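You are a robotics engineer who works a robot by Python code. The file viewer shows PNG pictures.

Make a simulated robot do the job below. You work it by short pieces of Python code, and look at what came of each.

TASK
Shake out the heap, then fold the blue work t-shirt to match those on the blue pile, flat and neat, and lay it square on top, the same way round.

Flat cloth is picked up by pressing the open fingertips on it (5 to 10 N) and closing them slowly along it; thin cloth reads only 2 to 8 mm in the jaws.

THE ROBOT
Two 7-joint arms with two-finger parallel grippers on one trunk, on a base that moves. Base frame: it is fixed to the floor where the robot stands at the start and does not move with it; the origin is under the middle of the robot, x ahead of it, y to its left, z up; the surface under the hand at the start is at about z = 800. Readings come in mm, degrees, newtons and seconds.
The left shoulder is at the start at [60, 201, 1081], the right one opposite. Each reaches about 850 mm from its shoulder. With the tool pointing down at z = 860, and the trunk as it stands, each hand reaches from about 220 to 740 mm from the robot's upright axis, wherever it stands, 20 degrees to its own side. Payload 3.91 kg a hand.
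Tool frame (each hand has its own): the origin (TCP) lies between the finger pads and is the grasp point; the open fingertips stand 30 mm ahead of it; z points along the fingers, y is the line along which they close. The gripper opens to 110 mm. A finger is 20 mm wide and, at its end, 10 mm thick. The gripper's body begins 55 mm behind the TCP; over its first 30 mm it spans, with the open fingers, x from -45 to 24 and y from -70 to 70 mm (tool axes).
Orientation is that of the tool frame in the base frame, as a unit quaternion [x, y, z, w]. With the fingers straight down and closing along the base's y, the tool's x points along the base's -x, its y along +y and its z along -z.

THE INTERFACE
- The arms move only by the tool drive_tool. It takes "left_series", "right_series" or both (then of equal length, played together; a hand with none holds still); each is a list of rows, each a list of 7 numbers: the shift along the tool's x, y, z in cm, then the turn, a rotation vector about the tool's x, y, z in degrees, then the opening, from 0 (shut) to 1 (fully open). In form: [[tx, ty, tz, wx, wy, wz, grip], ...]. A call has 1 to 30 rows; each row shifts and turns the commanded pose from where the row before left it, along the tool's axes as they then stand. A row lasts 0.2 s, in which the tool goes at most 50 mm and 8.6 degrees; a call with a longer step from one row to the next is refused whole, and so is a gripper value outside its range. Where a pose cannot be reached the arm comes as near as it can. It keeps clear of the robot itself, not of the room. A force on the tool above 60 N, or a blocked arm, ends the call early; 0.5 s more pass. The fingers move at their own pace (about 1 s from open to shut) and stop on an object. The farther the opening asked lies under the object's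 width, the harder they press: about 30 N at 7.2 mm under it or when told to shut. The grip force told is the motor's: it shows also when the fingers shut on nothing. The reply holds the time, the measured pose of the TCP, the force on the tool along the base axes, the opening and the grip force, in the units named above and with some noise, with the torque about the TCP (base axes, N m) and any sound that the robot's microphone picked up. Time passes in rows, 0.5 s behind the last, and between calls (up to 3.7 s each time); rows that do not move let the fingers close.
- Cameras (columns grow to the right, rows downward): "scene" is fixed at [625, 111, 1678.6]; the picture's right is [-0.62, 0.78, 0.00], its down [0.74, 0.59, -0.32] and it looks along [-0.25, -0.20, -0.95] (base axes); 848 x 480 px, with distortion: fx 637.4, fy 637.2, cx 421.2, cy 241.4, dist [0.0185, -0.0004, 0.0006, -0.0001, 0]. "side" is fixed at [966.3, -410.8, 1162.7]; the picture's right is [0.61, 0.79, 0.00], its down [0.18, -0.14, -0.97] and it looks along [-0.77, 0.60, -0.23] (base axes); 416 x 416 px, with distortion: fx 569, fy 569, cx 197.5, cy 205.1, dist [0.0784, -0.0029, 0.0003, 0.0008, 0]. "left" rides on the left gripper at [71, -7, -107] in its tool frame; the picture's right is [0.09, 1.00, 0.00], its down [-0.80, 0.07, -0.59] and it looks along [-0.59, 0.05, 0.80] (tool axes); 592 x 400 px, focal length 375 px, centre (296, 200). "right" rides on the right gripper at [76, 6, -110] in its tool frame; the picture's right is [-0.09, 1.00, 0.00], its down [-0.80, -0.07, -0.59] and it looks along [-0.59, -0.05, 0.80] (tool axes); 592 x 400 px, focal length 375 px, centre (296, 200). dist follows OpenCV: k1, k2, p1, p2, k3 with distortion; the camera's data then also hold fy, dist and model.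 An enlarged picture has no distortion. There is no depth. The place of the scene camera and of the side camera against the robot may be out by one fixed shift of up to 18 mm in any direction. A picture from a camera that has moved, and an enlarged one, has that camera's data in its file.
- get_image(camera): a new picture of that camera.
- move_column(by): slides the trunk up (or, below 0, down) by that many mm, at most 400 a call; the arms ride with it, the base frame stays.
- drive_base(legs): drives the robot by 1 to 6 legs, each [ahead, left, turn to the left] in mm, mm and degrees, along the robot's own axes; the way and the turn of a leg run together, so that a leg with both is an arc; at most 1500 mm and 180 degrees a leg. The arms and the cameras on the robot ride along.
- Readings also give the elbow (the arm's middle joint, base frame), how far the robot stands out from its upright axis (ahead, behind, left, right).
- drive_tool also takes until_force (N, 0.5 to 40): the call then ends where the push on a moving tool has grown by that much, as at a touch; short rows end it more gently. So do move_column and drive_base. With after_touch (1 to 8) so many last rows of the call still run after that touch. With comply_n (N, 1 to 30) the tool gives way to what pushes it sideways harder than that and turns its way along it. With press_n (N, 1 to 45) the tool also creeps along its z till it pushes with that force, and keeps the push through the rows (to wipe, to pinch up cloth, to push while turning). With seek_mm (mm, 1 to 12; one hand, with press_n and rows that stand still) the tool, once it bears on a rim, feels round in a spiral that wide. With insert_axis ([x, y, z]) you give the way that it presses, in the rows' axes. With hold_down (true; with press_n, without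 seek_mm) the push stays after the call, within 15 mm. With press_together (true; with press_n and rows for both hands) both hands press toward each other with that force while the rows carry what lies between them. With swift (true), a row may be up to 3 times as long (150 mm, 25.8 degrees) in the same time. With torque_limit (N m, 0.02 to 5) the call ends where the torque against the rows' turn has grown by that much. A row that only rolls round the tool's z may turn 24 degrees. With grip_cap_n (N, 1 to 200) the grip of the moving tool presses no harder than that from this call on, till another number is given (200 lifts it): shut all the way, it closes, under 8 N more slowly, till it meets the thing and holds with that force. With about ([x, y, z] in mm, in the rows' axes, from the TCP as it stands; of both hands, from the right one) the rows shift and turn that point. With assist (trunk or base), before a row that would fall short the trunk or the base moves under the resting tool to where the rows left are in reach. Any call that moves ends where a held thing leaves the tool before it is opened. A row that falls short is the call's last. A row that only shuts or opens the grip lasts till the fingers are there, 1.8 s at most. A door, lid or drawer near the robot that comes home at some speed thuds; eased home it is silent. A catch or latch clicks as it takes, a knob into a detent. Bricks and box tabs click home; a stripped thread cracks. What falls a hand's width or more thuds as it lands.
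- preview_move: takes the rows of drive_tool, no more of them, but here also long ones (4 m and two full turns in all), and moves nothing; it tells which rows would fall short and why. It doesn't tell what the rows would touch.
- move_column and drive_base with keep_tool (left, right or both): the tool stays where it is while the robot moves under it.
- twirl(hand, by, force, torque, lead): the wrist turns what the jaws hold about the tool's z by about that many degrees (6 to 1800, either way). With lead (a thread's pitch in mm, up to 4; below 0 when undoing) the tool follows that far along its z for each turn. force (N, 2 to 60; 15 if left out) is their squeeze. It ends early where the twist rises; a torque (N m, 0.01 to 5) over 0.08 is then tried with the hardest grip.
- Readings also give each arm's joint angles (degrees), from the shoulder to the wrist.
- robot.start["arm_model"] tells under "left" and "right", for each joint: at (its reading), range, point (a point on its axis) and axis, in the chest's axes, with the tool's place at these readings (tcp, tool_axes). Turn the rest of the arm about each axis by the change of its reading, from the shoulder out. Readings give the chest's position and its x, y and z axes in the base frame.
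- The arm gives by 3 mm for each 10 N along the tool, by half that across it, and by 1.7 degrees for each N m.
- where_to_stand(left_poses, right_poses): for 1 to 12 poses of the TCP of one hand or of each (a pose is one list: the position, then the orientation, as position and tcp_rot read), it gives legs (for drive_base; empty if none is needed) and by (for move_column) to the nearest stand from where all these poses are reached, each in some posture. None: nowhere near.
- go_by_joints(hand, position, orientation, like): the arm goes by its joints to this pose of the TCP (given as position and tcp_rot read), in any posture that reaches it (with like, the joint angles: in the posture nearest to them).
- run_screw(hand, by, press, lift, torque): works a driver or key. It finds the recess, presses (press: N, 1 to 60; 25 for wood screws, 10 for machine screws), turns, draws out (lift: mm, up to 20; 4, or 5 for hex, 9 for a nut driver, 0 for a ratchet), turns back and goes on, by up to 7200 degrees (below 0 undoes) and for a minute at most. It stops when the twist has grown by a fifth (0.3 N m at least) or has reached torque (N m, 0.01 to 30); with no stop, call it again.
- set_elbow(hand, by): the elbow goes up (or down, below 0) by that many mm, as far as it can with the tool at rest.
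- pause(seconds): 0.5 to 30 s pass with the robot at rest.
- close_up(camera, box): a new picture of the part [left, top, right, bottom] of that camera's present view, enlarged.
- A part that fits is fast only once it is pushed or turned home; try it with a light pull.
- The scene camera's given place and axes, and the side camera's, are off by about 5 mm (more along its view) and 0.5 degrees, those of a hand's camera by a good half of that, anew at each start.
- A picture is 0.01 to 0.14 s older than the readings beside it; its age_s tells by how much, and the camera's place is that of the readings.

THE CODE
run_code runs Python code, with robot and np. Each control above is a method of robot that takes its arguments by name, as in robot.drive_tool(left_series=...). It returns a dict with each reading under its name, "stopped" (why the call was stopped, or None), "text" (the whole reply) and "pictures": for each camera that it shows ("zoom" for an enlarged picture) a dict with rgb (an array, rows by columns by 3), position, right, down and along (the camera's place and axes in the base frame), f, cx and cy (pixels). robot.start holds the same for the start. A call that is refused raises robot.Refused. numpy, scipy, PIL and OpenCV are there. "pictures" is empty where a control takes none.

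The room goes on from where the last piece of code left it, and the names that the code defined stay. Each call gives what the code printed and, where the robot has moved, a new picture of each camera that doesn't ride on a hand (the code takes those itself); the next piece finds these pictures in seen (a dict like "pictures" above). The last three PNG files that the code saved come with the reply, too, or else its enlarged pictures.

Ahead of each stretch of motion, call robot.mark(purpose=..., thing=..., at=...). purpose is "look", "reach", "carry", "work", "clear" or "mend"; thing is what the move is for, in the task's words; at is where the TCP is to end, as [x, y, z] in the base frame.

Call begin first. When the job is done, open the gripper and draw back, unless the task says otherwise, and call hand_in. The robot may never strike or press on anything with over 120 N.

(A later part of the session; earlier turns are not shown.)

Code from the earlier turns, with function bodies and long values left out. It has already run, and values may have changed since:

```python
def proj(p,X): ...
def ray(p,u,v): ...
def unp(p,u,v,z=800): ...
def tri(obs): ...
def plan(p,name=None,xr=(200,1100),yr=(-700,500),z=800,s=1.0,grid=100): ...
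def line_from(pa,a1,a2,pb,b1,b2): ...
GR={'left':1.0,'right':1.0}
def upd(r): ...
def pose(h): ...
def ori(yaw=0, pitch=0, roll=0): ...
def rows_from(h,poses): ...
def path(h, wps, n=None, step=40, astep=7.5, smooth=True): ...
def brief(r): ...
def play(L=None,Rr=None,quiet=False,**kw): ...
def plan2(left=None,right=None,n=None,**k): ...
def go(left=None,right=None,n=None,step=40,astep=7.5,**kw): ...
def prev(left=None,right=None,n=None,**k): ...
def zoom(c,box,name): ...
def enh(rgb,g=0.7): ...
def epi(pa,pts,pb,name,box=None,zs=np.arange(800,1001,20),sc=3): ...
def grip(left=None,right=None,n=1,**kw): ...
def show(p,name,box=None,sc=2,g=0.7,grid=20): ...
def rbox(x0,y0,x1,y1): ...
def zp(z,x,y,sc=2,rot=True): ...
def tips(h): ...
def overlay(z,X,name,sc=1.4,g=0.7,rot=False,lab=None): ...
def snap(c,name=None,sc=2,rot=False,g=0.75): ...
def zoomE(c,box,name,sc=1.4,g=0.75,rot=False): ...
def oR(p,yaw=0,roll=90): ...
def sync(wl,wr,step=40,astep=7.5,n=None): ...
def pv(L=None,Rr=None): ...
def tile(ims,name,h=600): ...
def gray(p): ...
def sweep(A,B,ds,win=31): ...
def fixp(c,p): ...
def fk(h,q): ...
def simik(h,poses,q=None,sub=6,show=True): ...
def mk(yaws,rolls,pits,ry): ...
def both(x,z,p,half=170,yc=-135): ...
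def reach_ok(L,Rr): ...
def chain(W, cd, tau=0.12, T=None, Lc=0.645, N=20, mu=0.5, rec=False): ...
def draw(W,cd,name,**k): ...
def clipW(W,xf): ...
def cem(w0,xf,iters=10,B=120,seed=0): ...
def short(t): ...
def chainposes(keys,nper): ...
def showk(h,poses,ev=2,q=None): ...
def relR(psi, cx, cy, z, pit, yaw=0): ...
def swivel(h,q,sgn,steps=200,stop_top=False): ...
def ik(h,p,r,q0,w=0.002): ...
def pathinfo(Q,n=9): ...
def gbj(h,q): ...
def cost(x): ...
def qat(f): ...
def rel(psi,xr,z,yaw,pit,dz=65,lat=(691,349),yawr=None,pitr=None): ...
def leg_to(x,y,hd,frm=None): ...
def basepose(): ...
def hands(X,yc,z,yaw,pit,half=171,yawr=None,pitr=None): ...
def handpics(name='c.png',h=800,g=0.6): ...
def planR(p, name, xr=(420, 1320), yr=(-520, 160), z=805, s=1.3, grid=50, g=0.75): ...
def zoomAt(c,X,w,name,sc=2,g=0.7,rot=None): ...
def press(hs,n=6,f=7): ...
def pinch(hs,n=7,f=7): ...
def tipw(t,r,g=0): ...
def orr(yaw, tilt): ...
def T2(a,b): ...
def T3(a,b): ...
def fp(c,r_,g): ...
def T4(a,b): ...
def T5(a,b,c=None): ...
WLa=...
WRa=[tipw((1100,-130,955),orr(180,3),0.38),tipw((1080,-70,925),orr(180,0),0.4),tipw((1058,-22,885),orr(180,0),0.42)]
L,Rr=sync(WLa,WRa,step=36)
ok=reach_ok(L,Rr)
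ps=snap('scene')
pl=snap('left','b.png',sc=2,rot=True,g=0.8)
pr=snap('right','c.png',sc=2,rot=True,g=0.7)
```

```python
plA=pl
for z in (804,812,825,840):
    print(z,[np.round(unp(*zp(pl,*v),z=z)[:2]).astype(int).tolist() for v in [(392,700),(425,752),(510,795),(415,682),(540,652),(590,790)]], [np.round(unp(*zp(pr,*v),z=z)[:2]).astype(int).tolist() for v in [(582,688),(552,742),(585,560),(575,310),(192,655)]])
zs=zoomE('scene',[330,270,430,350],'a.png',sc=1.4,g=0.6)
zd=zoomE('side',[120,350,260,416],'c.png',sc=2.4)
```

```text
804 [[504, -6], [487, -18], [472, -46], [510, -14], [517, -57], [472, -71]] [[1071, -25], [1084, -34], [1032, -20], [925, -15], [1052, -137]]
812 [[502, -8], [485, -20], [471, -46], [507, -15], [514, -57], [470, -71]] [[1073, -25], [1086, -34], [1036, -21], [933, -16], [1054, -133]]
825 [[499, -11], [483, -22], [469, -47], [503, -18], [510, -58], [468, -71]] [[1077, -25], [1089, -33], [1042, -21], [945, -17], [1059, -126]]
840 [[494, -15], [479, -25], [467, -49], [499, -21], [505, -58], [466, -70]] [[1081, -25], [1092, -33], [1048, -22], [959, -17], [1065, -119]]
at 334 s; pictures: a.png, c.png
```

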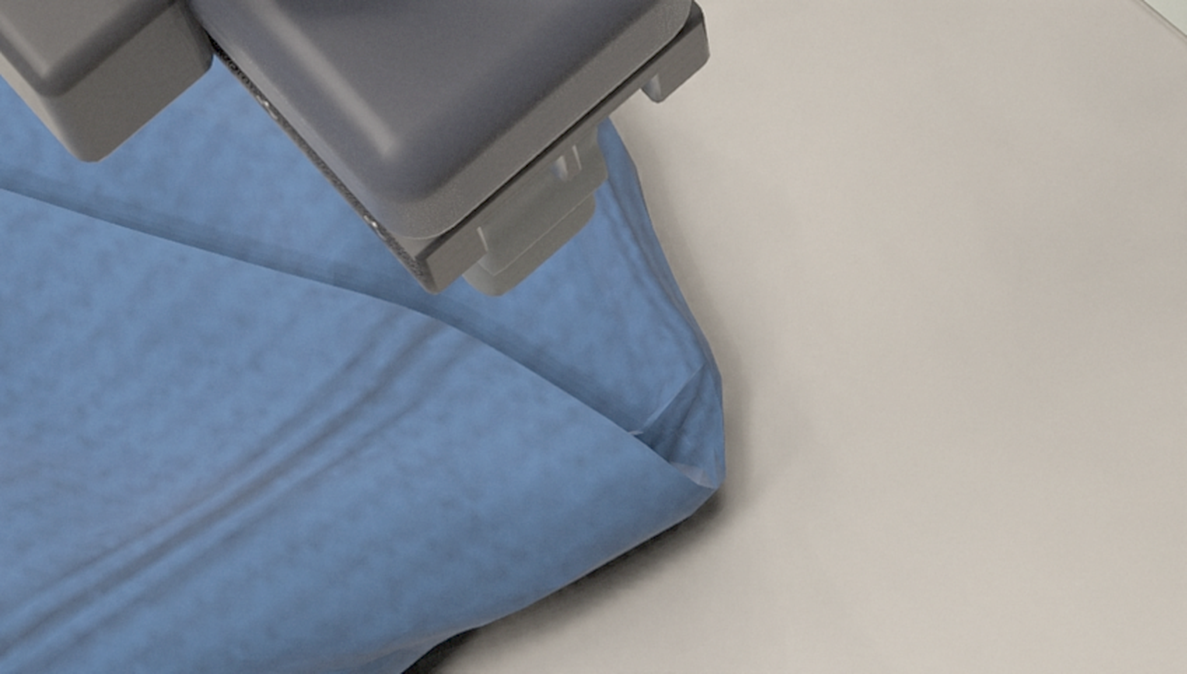

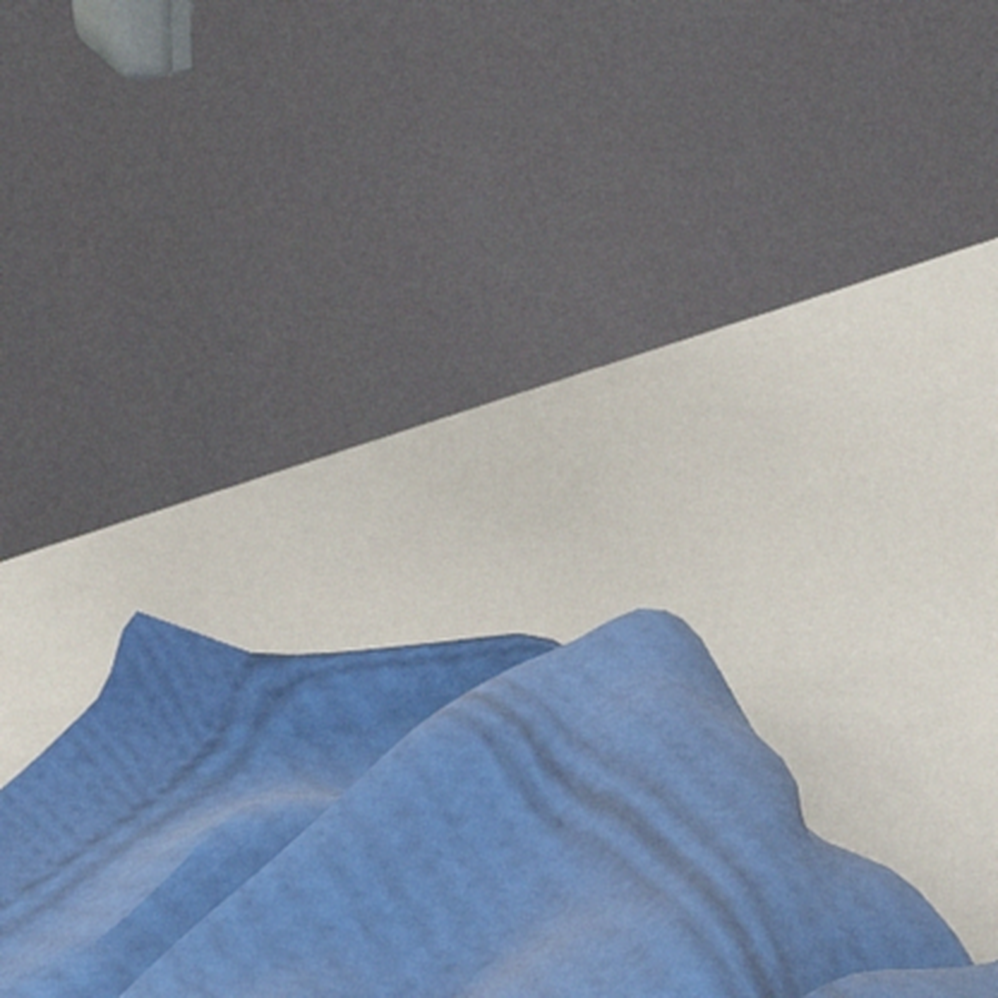

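```python
def T6(a,b,c):
    o=[]
    if a: o.append(zp(zs,a[0],a[1],1.4,False))
    if b: o.append(zp(zd,b[0],b[1],2.4,False))
    if c: o.append(zp(plA,c[0],c[1],2,True))
    X,e=tri(o); print(np.round(X),e); return X
T6((722,380),(522,633),(425,752)); T6((716,487),(655,610),(410,685)); T6((430,318),(500,683),(540,652)); T6(None,(248,652),(590,790))
```

```text
[486. -23. 811.] [array([ 8.6, -4.7]), array([ 7.3, -1.1]), array([-5.3,  1.1])]
[504. -13. 819.] [array([-6.1, -1.6]), array([-1.1,  1.1]), array([ 3.1, -0.8])]
[513. -59. 827.] [array([17.8, 18.3]), array([-16. ,  -0.8]), array([-1. ,  5.5])]
[470. -71. 817.] [array([-0.6,  0. ]), array([0.3, 0.2])]
at 334 s; pictures: none, as the robot has not moved
```

```python
WLa=[tipw((501,-45,900),orr(45,0),0.54),tipw((501,-35,850),orr(85,0),0.53),tipw((501,-35,812),orr(88,0),0.53)]
WRa=[tipw((1056,-24,860),orr(180,0),0.4),tipw((1054,-26,835),orr(180,0),0.38),tipw((1054,-26,812),orr(180,0),0.38)]
L,Rr=sync(WLa,WRa,step=20,astep=8); print(len(L)); ok=reach_ok(L,Rr); print(ok); assert ok[0]; showk('left',L,ev=3)
r=play(L,Rr)
press(['left','right'])
zl=zoomE('left',[110,0,480,250],'a.png',sc=2,rot=True,g=0.7)
zr=zoomE('right',[170,20,470,222],'b.png',sc=2,rot=True,g=0.7)
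```

```text
14
(True, 'every row is in reach')
[ 40  52  38  73 -54  67 -68] el [-437  259 1278] tcp [-394  543  951]
[ 37  54  34  70 -52  65 -46] el [-428  273 1271] tcp [-394  554  935]
[ 35  57  29  68 -50  62 -23] el [-420  287 1260] tcp [-394  562  910]
[ 33  60  24  65 -48  59  -1] el [-412  301 1246] tcp [-394  568  881]
t 336.9 stop=None
 left p=[500.9 -34.3 841.6] z=[-0.    0.01 -1.  ] y=[-1.    0.03  0.  ] F=[-0.1, 0.6, 0.3] gap=59.1 j=[34, 64, 24, 64, -51, 56, 4] el=[481.0, -297.0, 1222.0]
 right p=[1053.5  -26.3  842. ] z=[ 0. -0. -1.] y=[ 0. -1.  0.] F=[-0.2, -0.6, 0.1] gap=42.3 j=[6, 67, 11, 72, -42, 49, -61] el=[1169.0, -233.0, 1255.0]
t 338.5 stop=None
 left p=[501.  -34.2 835.1] z=[ 0.  0. -1.] y=[-1.    0.03 -0.  ] F=[-0.6, -0.4, 6.9] gap=58.8 j=[34, 65, 24, 63, -50, 56, 3] el=[481.0, -295.0, 1216.0]
 right p=[1053.4  -25.6  834.1] z=[ 0.   -0.01 -1.  ] y=[ 0.   -1.    0.01] F=[-0.1, -0.6, 6.3] gap=42.3 j=[6, 68, 11, 71, -42, 49, -61] el=[1168.0, -230.0, 1248.0]
at 339 s; pictures: scene, side, a.png, b.png
```

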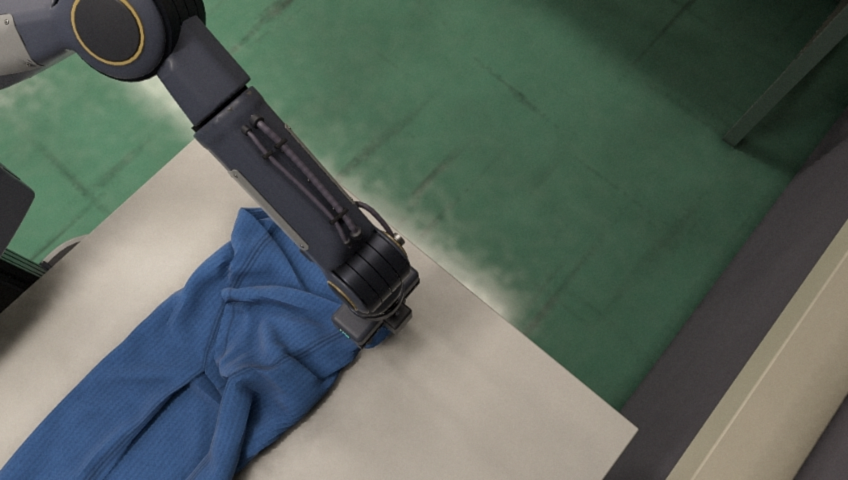

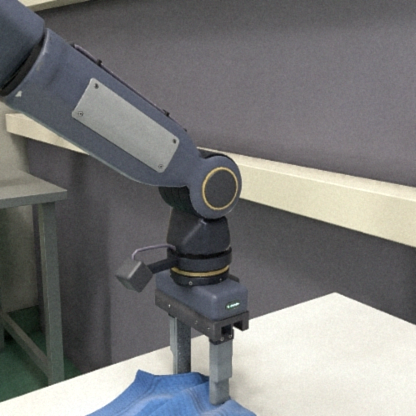

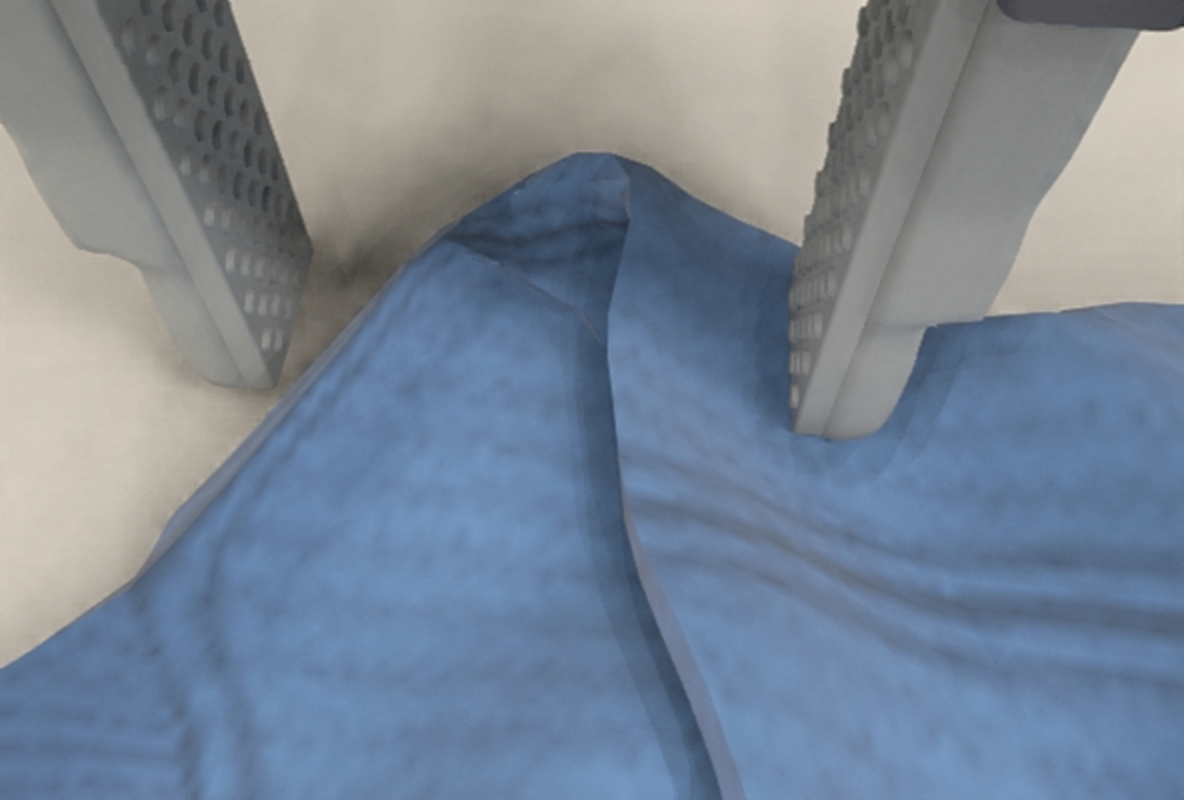

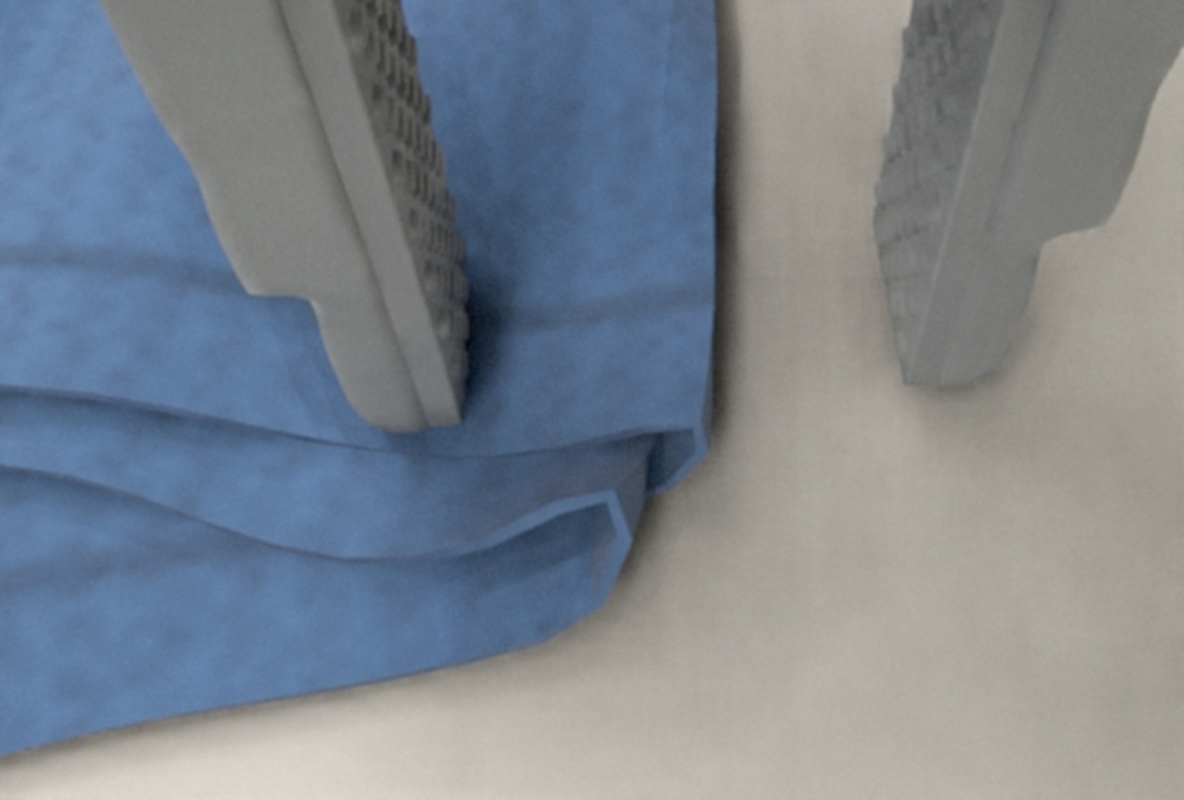

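```python
def pinch2(sh,n=7,f=7):
    a={}
    for h,ty in sh.items():
        gs=list(np.linspace(GR[h],0,n+1)[1:])
        a[h+'_series']=[[0,ty/10/n,0,0,0,0,float(g)] for g in gs]+[[0,0,0,0,0,0,0]]*2
    r=upd(robot.drive_tool(**a,press_n=f))
    for h in sh: GR[h]=0
    brief(r); return r
pinch2({'left':-14,'right':8})
zl=zoomE('left',[110,0,480,250],'a.png',sc=2,rot=True,g=0.7)
zr=zoomE('right',[170,20,470,222],'b.png',sc=2,rot=True,g=0.7)
zd=zoomE('side',[120,330,290,416],'c.png',sc=2.2)
```

```text
t 340.6 stop=None
 left p=[513.4 -34.6 835.2] z=[-0.  0. -1.] y=[-1.    0.03  0.  ] F=[-2.3, -0.1, 6.5] gap=7.6 j=[33, 65, 23, 64, -51, 55, 5] el=[485.0, -292.0, 1219.0]
 right p=[1052.9  -32.7  834.2] z=[ 0. -0. -1.] y=[ 0. -1.  0.] F=[0.2, 0.4, 8.2] gap=6.4 j=[6, 68, 11, 74, -43, 47, -60] el=[1169.0, -232.0, 1253.0]
at 341 s; pictures: scene, side, a.png, b.png, c.png
```

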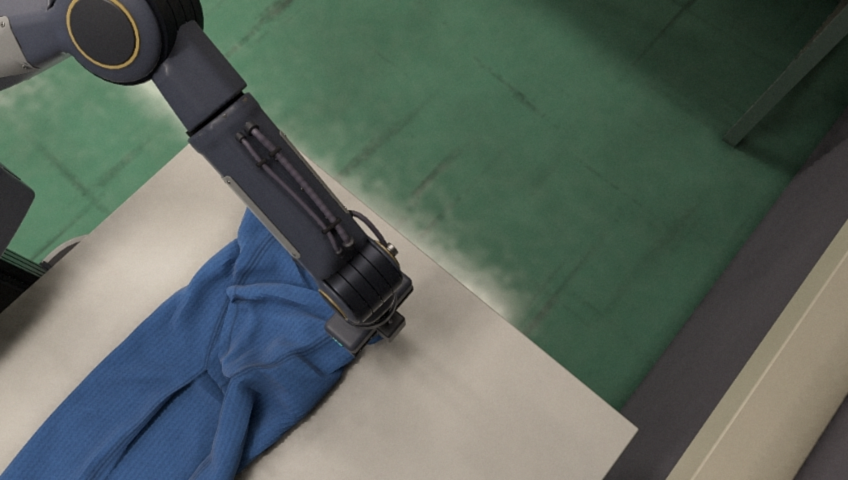

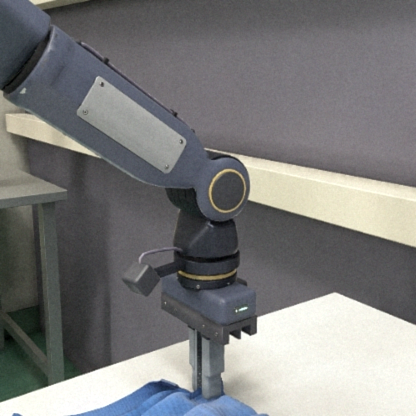

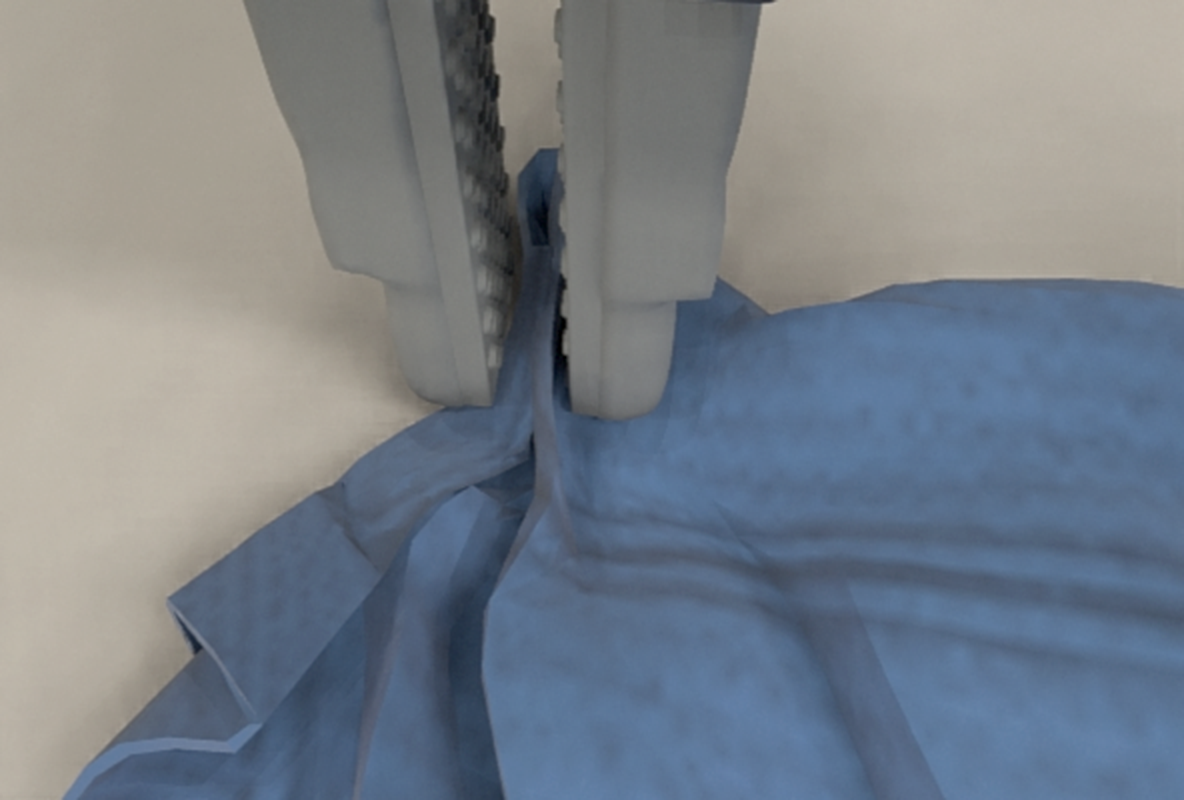

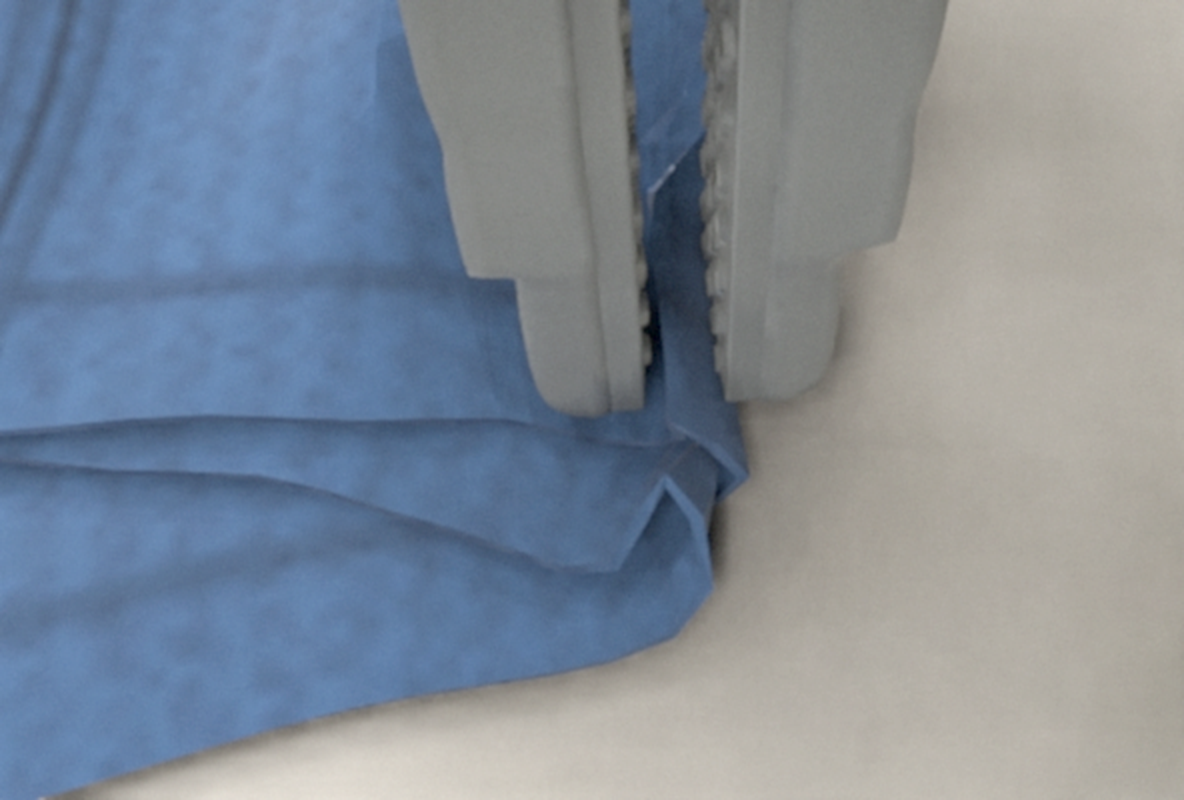

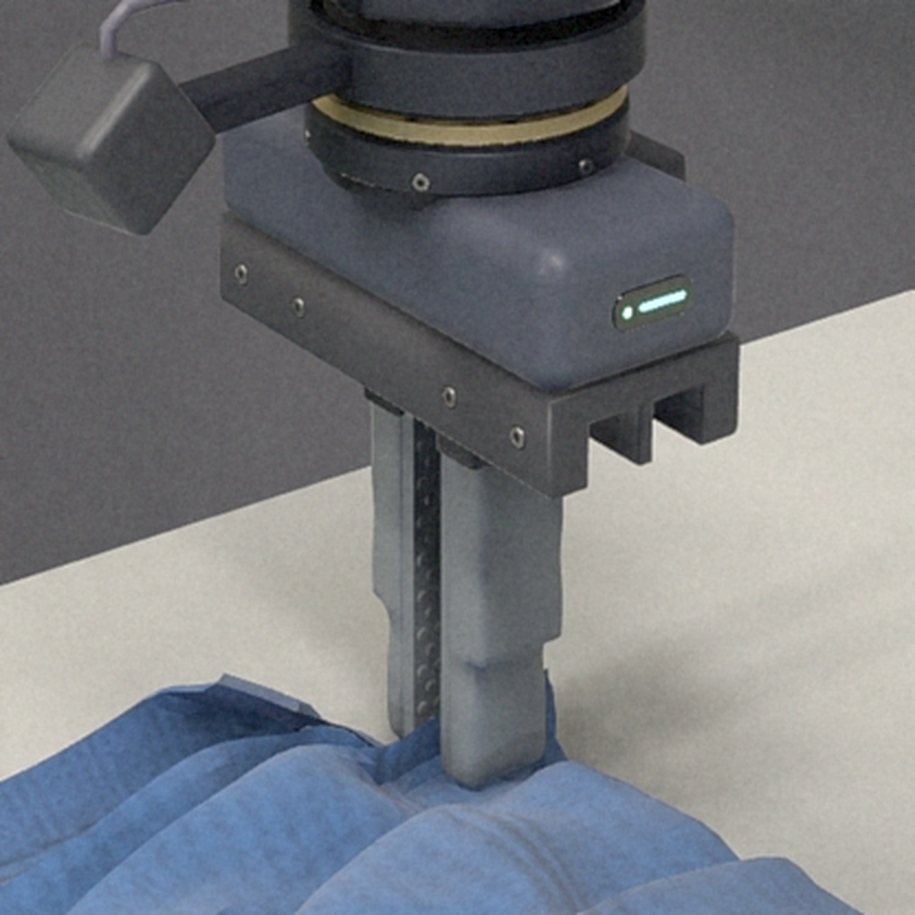

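```python
robot.mark(purpose='mend',thing='blue work t-shirt',at=[1088,-24,862])
WLa=[tipw((513,-34,822),orr(88,0)),tipw((513,-30,840),orr(88,0))]
WRa=[tipw((1062,-29,820),orr(180,0)),tipw((1084,-22,838),orr(180,0))]
L,Rr=sync(WLa,WRa,step=9); L+= [L[-1]]*2; Rr+=[Rr[-1]]*2; print(len(L))
r=play(L,Rr); print(r.get('left_mean force'),r.get('right_mean force'))
ps=snap('scene'); planR(ps,'a.png',xr=(400,970),yr=(-400,200),z=814,s=1.7,grid=25)
pl,pr=handpics('c.png')
```

```text
8
t 342.3 stop=None
 left p=[514.8 -29.8 867.3] z=[ 0.  0. -1.] y=[-1.    0.04  0.  ] F=[-0.4, 0.3, -0.2] gap=3.9 j=[32, 62, 24, 65, -49, 58, 4] el=[488.0, -297.0, 1239.1]
 right p=[1084.8  -23.3  865. ] z=[-0.  0. -1.] y=[-0. -1. -0.] F=[-0.4, -0.8, -0.1] gap=2.2 j=[9, 63, 12, 73, -41, 50, -64] el=[1190.0, -244.0, 1269.0]
[-0.41, 0.44, -0.19] [-0.39, -0.81, -0.09]
at 342 s; pictures: scene, side, a.png, c.png
```

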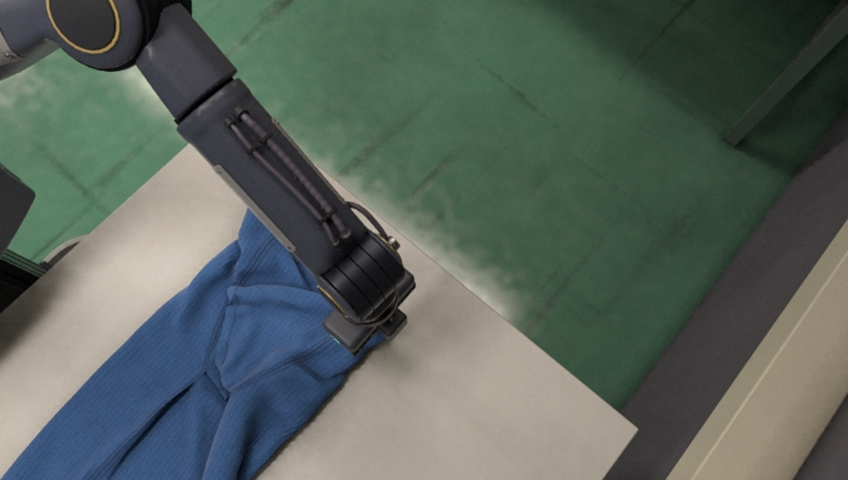

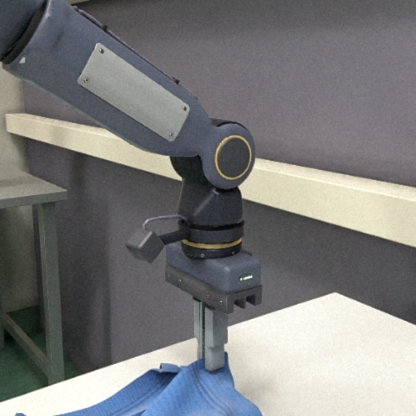

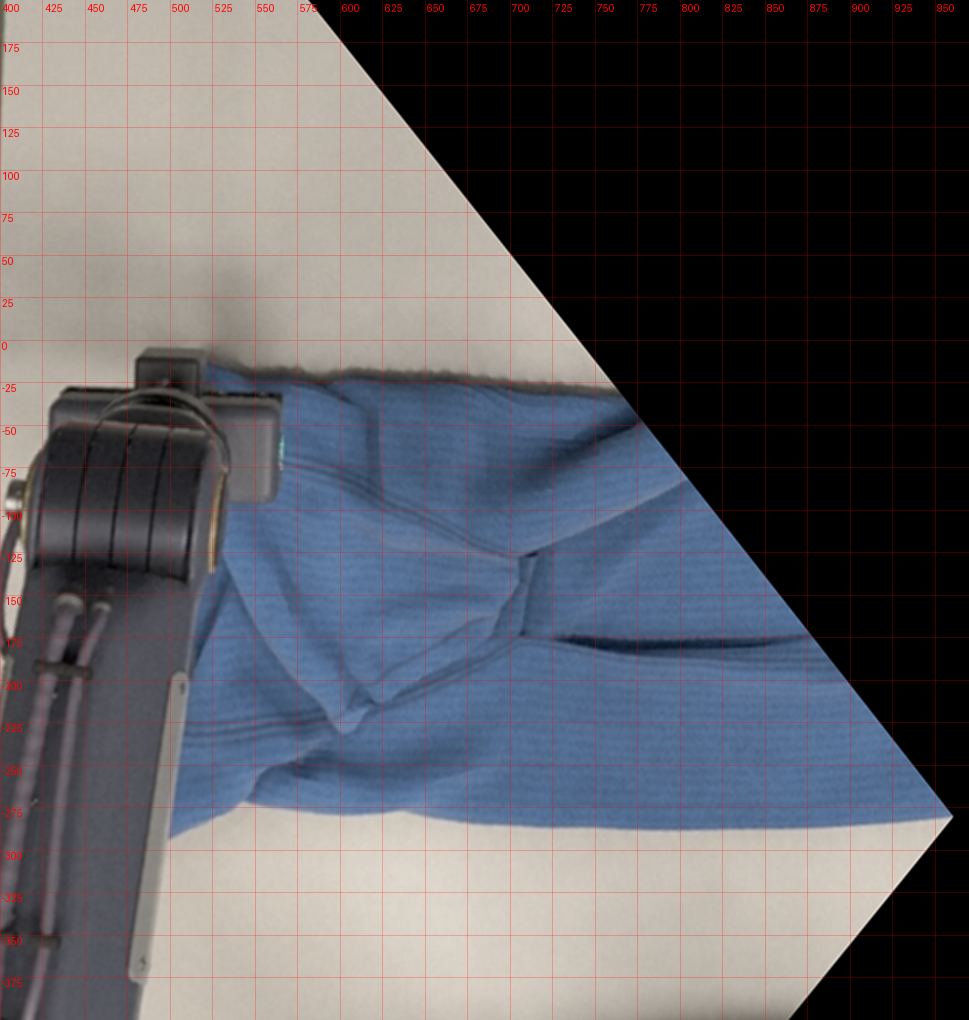

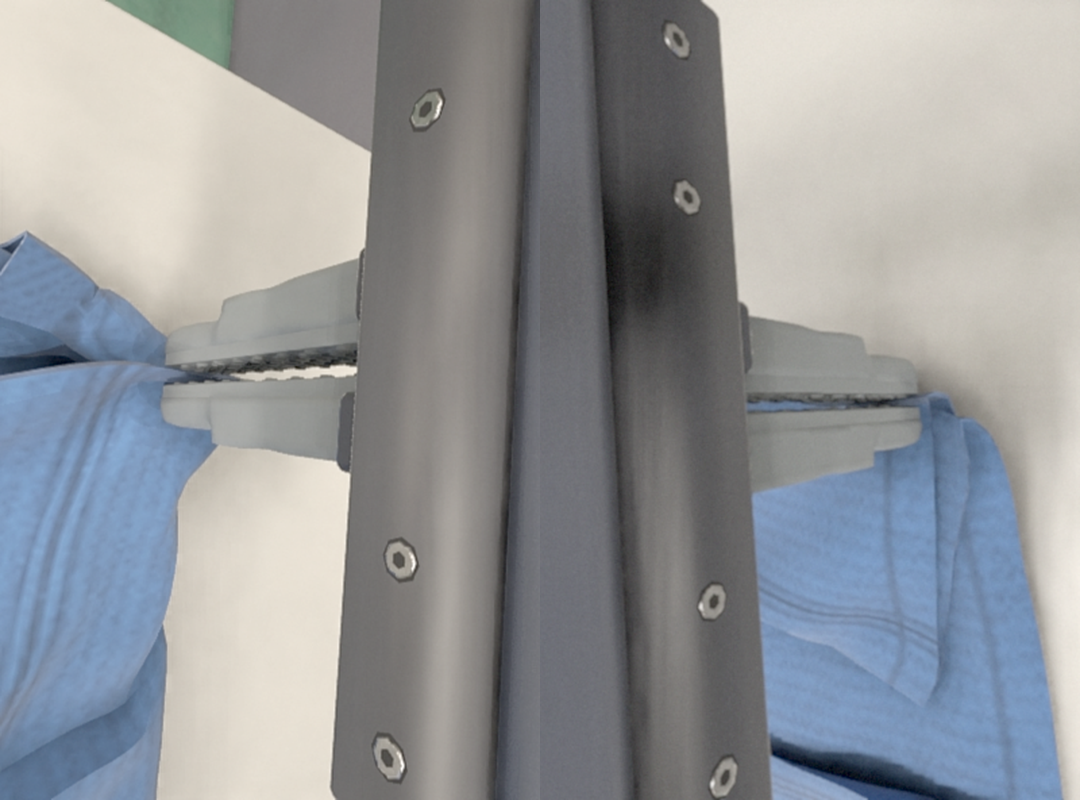

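```python
WLa=[tipw((513,-28,830),orr(88,0)),tipw((513,-25,812),orr(88,0))]
WRa=[tipw((1093,-17,828),orr(180,0)),tipw((1094,-14,810),orr(180,0))]
L,Rr=sync(WLa,WRa,step=9); L+= [L[-1]]*2; Rr+=[Rr[-1]]*2; print(len(L))
r=play(L,Rr); print(r.get('left_mean force'),r.get('right_mean force'))
ps=snap('scene'); planR(ps,'a.png',xr=(400,970),yr=(-400,200),z=814,s=1.7,grid=25)
pl,pr=handpics('c.png')
```

```text
6
t 343.7 stop=None
 left p=[513.  -24.8 841.8] z=[ 0.  0. -1.] y=[-1.    0.04  0.  ] F=[-0.3, 0.6, 1.0] gap=3.9 j=[32, 66, 23, 62, -49, 57, 3] el=[490.0, -288.0, 1219.0]
 right p=[1094.2  -14.1  839.6] z=[-0.  0. -1.] y=[-0. -1. -0.] F=[-0.4, -0.6, 0.2] gap=2.2 j=[10, 67, 12, 69, -42, 50, -66] el=[1191.0, -236.0, 1247.0]
[-0.39, 0.64, 0.78] [-0.48, -0.62, 0.03]
at 344 s; pictures: scene, side, a.png, c.png
```

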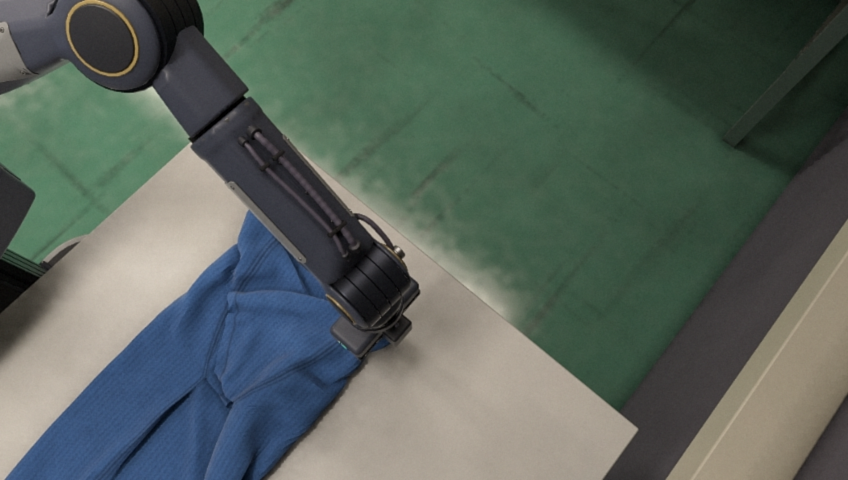

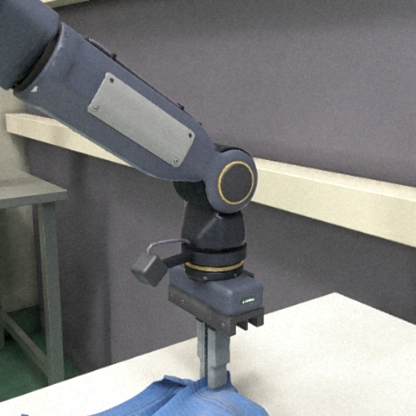

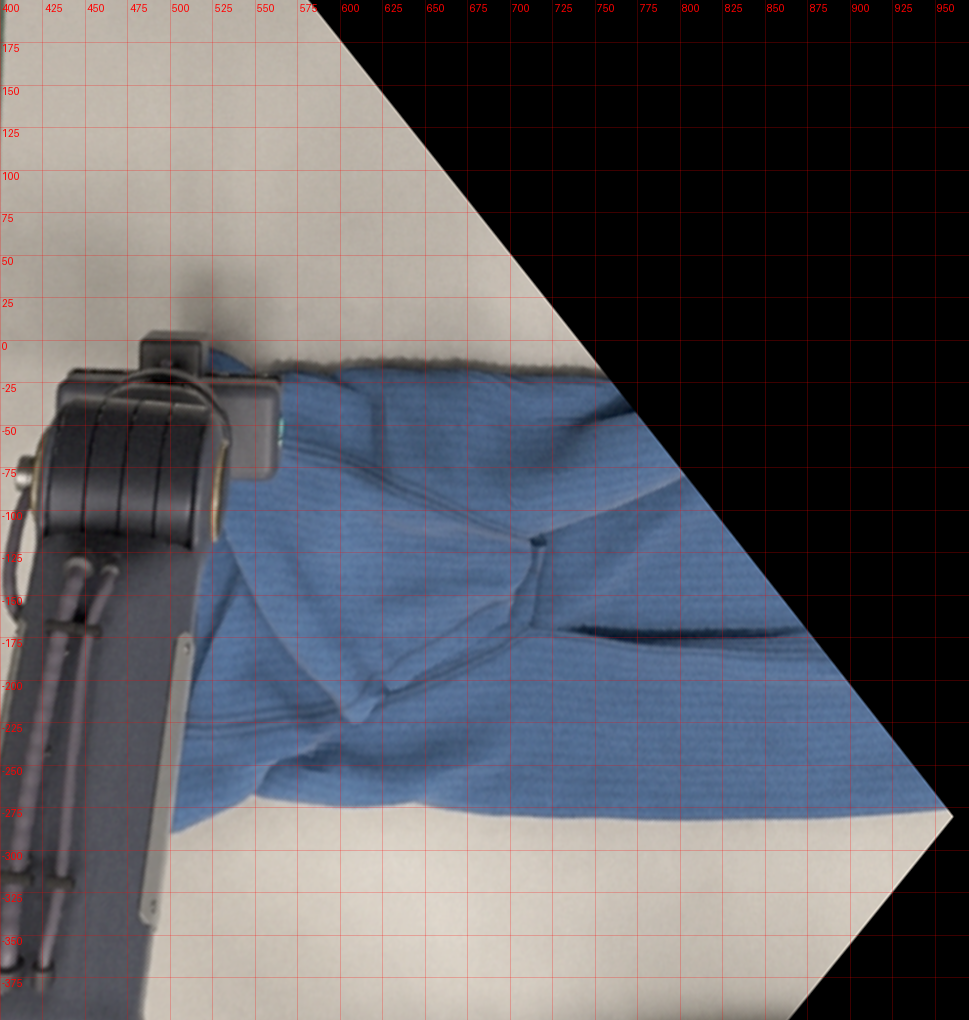

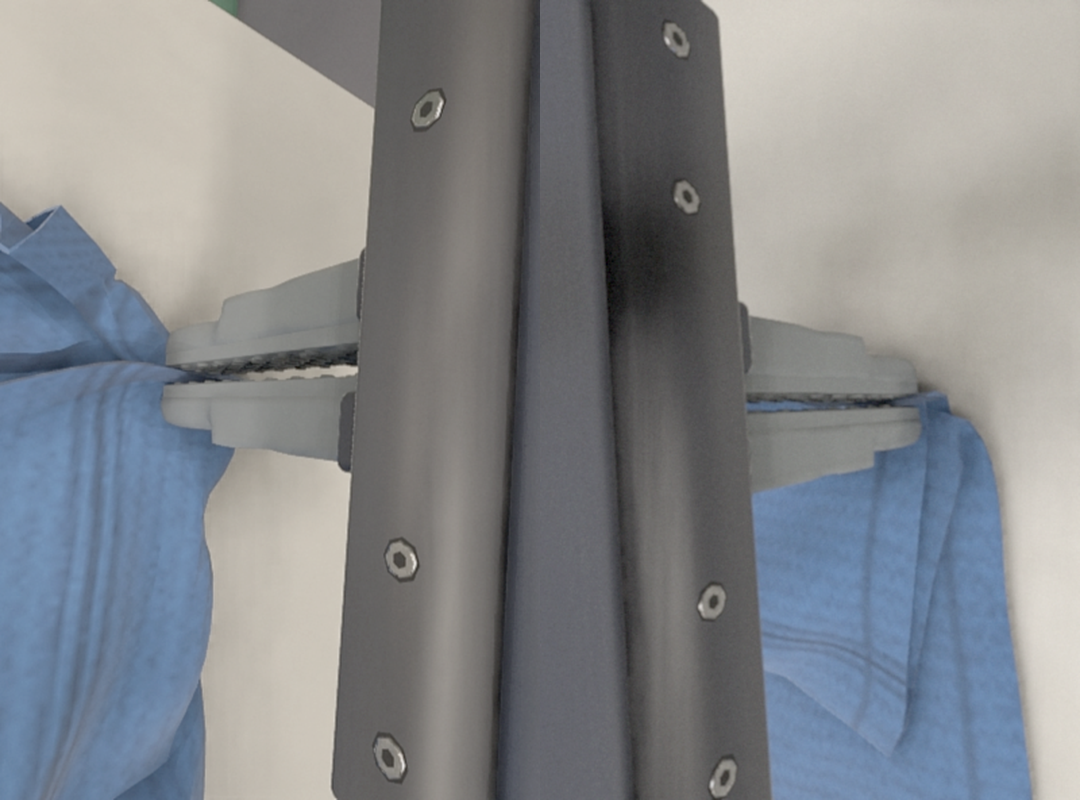

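```python
robot.mark(purpose='clear',thing='blue work t-shirt',at=[940,-100,975])
grip(right=0.25)
WRa=[tipw((1092,-16,860),orr(180,0),0.4),tipw((1030,-60,925),orr(180,0),0.6),tipw((945,-110,950),orr(180,0),0.7)]
L,Rr=sync([(None,None,None)]*3,WRa,step=36); ok=reach_ok(None,Rr); print(len(Rr),ok); assert ok[0]
r=play(None,Rr)
pr=snap('right','c.png',sc=2,rot=True,g=0.7)
planR(pr,'b.png',xr=(680,1050),yr=(-320,50),z=812,s=2.4,grid=25,g=0.7)
ps=snap('scene'); planR(ps,'a.png',xr=(400,970),yr=(-400,200),z=814,s=1.7,grid=25)
```

```text
t 344.7 stop=None
 left p=[513.1 -24.8 841.8] z=[ 0.  0. -1.] y=[-1.    0.04  0.  ] F=[-0.4, 0.4, 1.1] gap=3.9 j=[32, 66, 23, 62, -49, 57, 3] el=[490.0, -288.0, 1219.0]
 right p=[1094.4  -13.7  839.8] z=[-0.  0. -1.] y=[-0. -1.  0.] F=[0.0, -0.4, 0.2] gap=27.2 j=[10, 67, 12, 69, -42, 50, -66] el=[1191.0, -236.0, 1247.0]
8 (True, 'every row is in reach')
t 346.8 stop=None
 left p=[512.7 -24.9 841.7] z=[ 0.  0. -1.] y=[-1.    0.04  0.  ] F=[-0.1, 0.4, 0.8] gap=3.9 j=[32, 66, 23, 62, -49, 57, 3] el=[490.0, -288.0, 1219.0]
 right p=[ 944.3 -111.6  980.3] z=[ 0. -0. -1.] y=[ 0.01 -1.    0.  ] F=[0.4, -0.5, -0.2] gap=76.7 j=[-10, 49, 15, 91, -37, 55, -44] el=[1129.0, -291.0, 1366.0]
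at 347 s; pictures: scene, side, c.png, b.png, a.png
```

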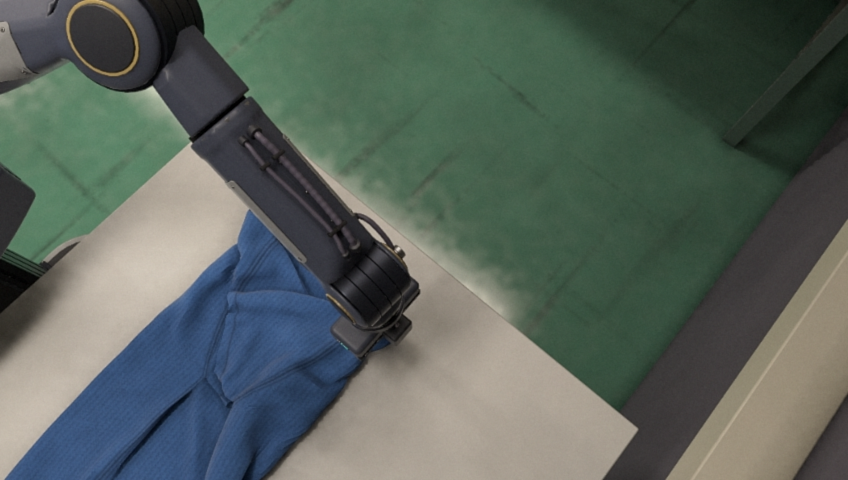

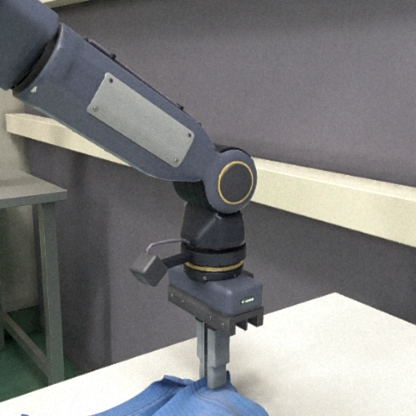

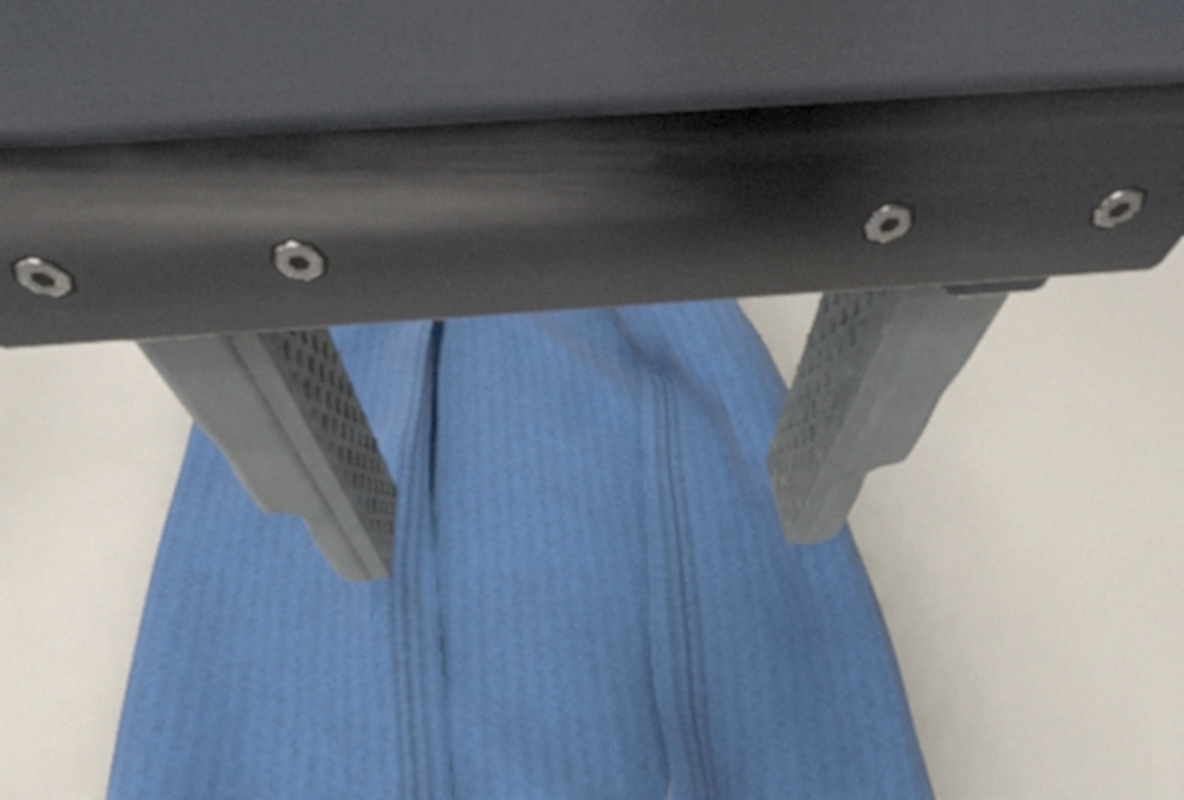

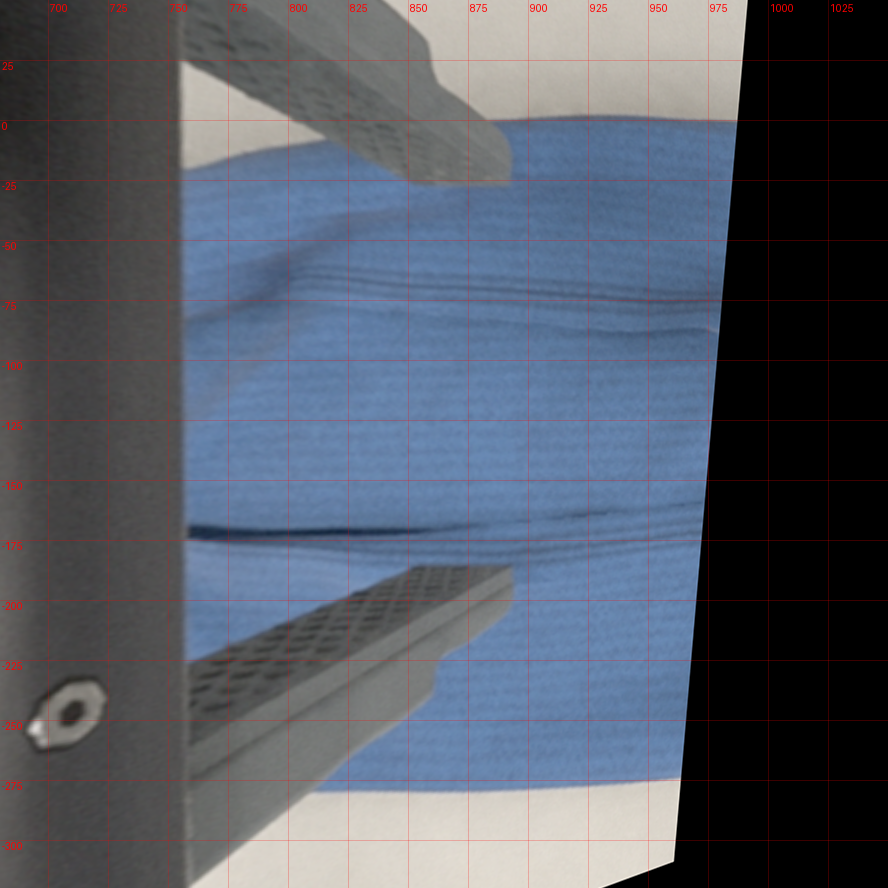

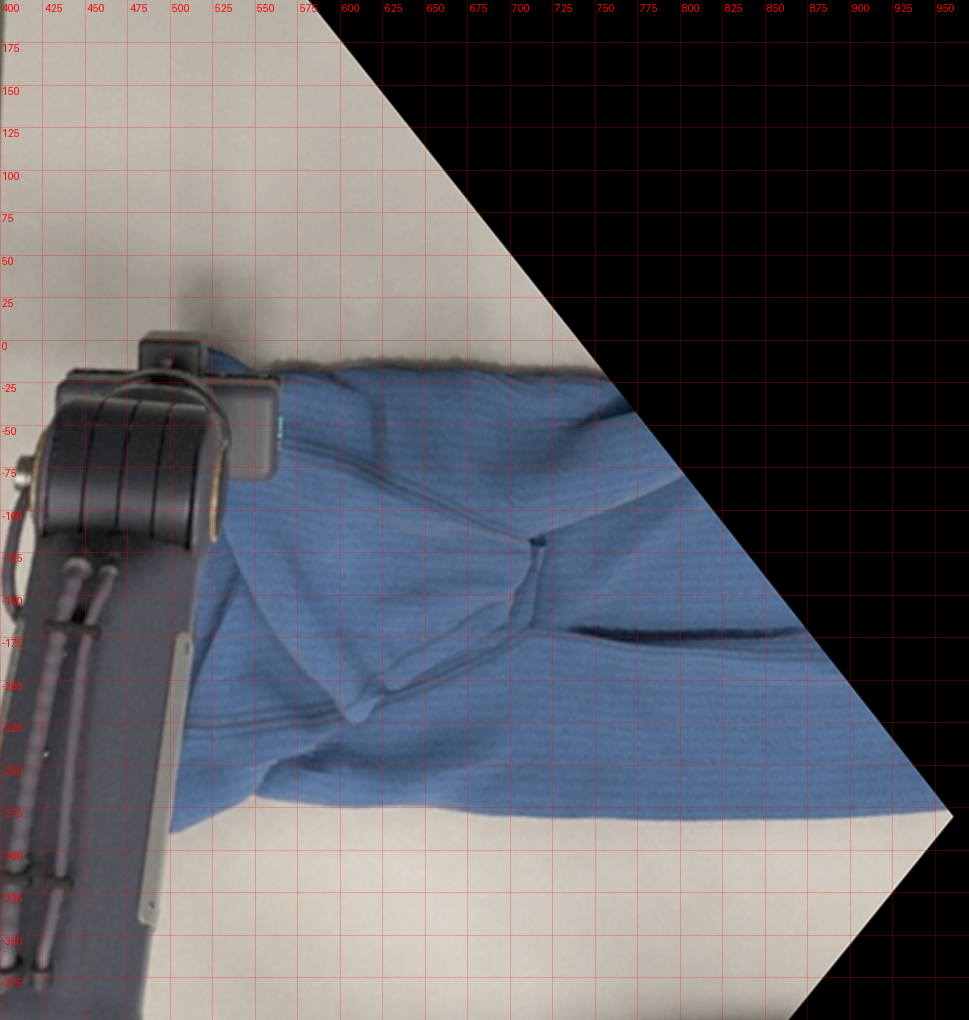

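```python
robot.mark(purpose='reach',thing='blue work t-shirt',at=[795,-75,845])
prA=pr
WRa=[tipw((860,-90,915),orr(185,0),0.5),tipw((800,-76,868),orr(192,0),0.38)]
L,Rr=sync([(None,None,None)]*2,WRa,step=36); ok=reach_ok(None,Rr); print(len(Rr),ok); assert ok[0]
r=play(None,Rr)
pr=snap('right','c.png',sc=2,rot=True,g=0.9)
zr=zoomE('right',[130,0,500,250],'b.png',sc=2,rot=True,g=1.0)
```

```text
5 (True, 'every row is in reach')
t 348.5 stop=None
 left p=[512.7 -24.9 841.7] z=[ 0.  0. -1.] y=[-1.    0.04  0.  ] F=[-0.3, 0.5, 0.7] gap=3.9 j=[32, 66, 23, 62, -49, 57, 3] el=[490.0, -288.0, 1219.0]
 right p=[799.9 -74.7 896.7] z=[ 0. -0. -1.] y=[ 0.2  -0.98  0.  ] F=[0.2, -0.3, -0.1] gap=41.4 j=[-21, 75, 16, 63, -40, 59, -49] el=[1013.0, -239.0, 1265.0]
at 349 s; pictures: scene, side, c.png, b.png
```

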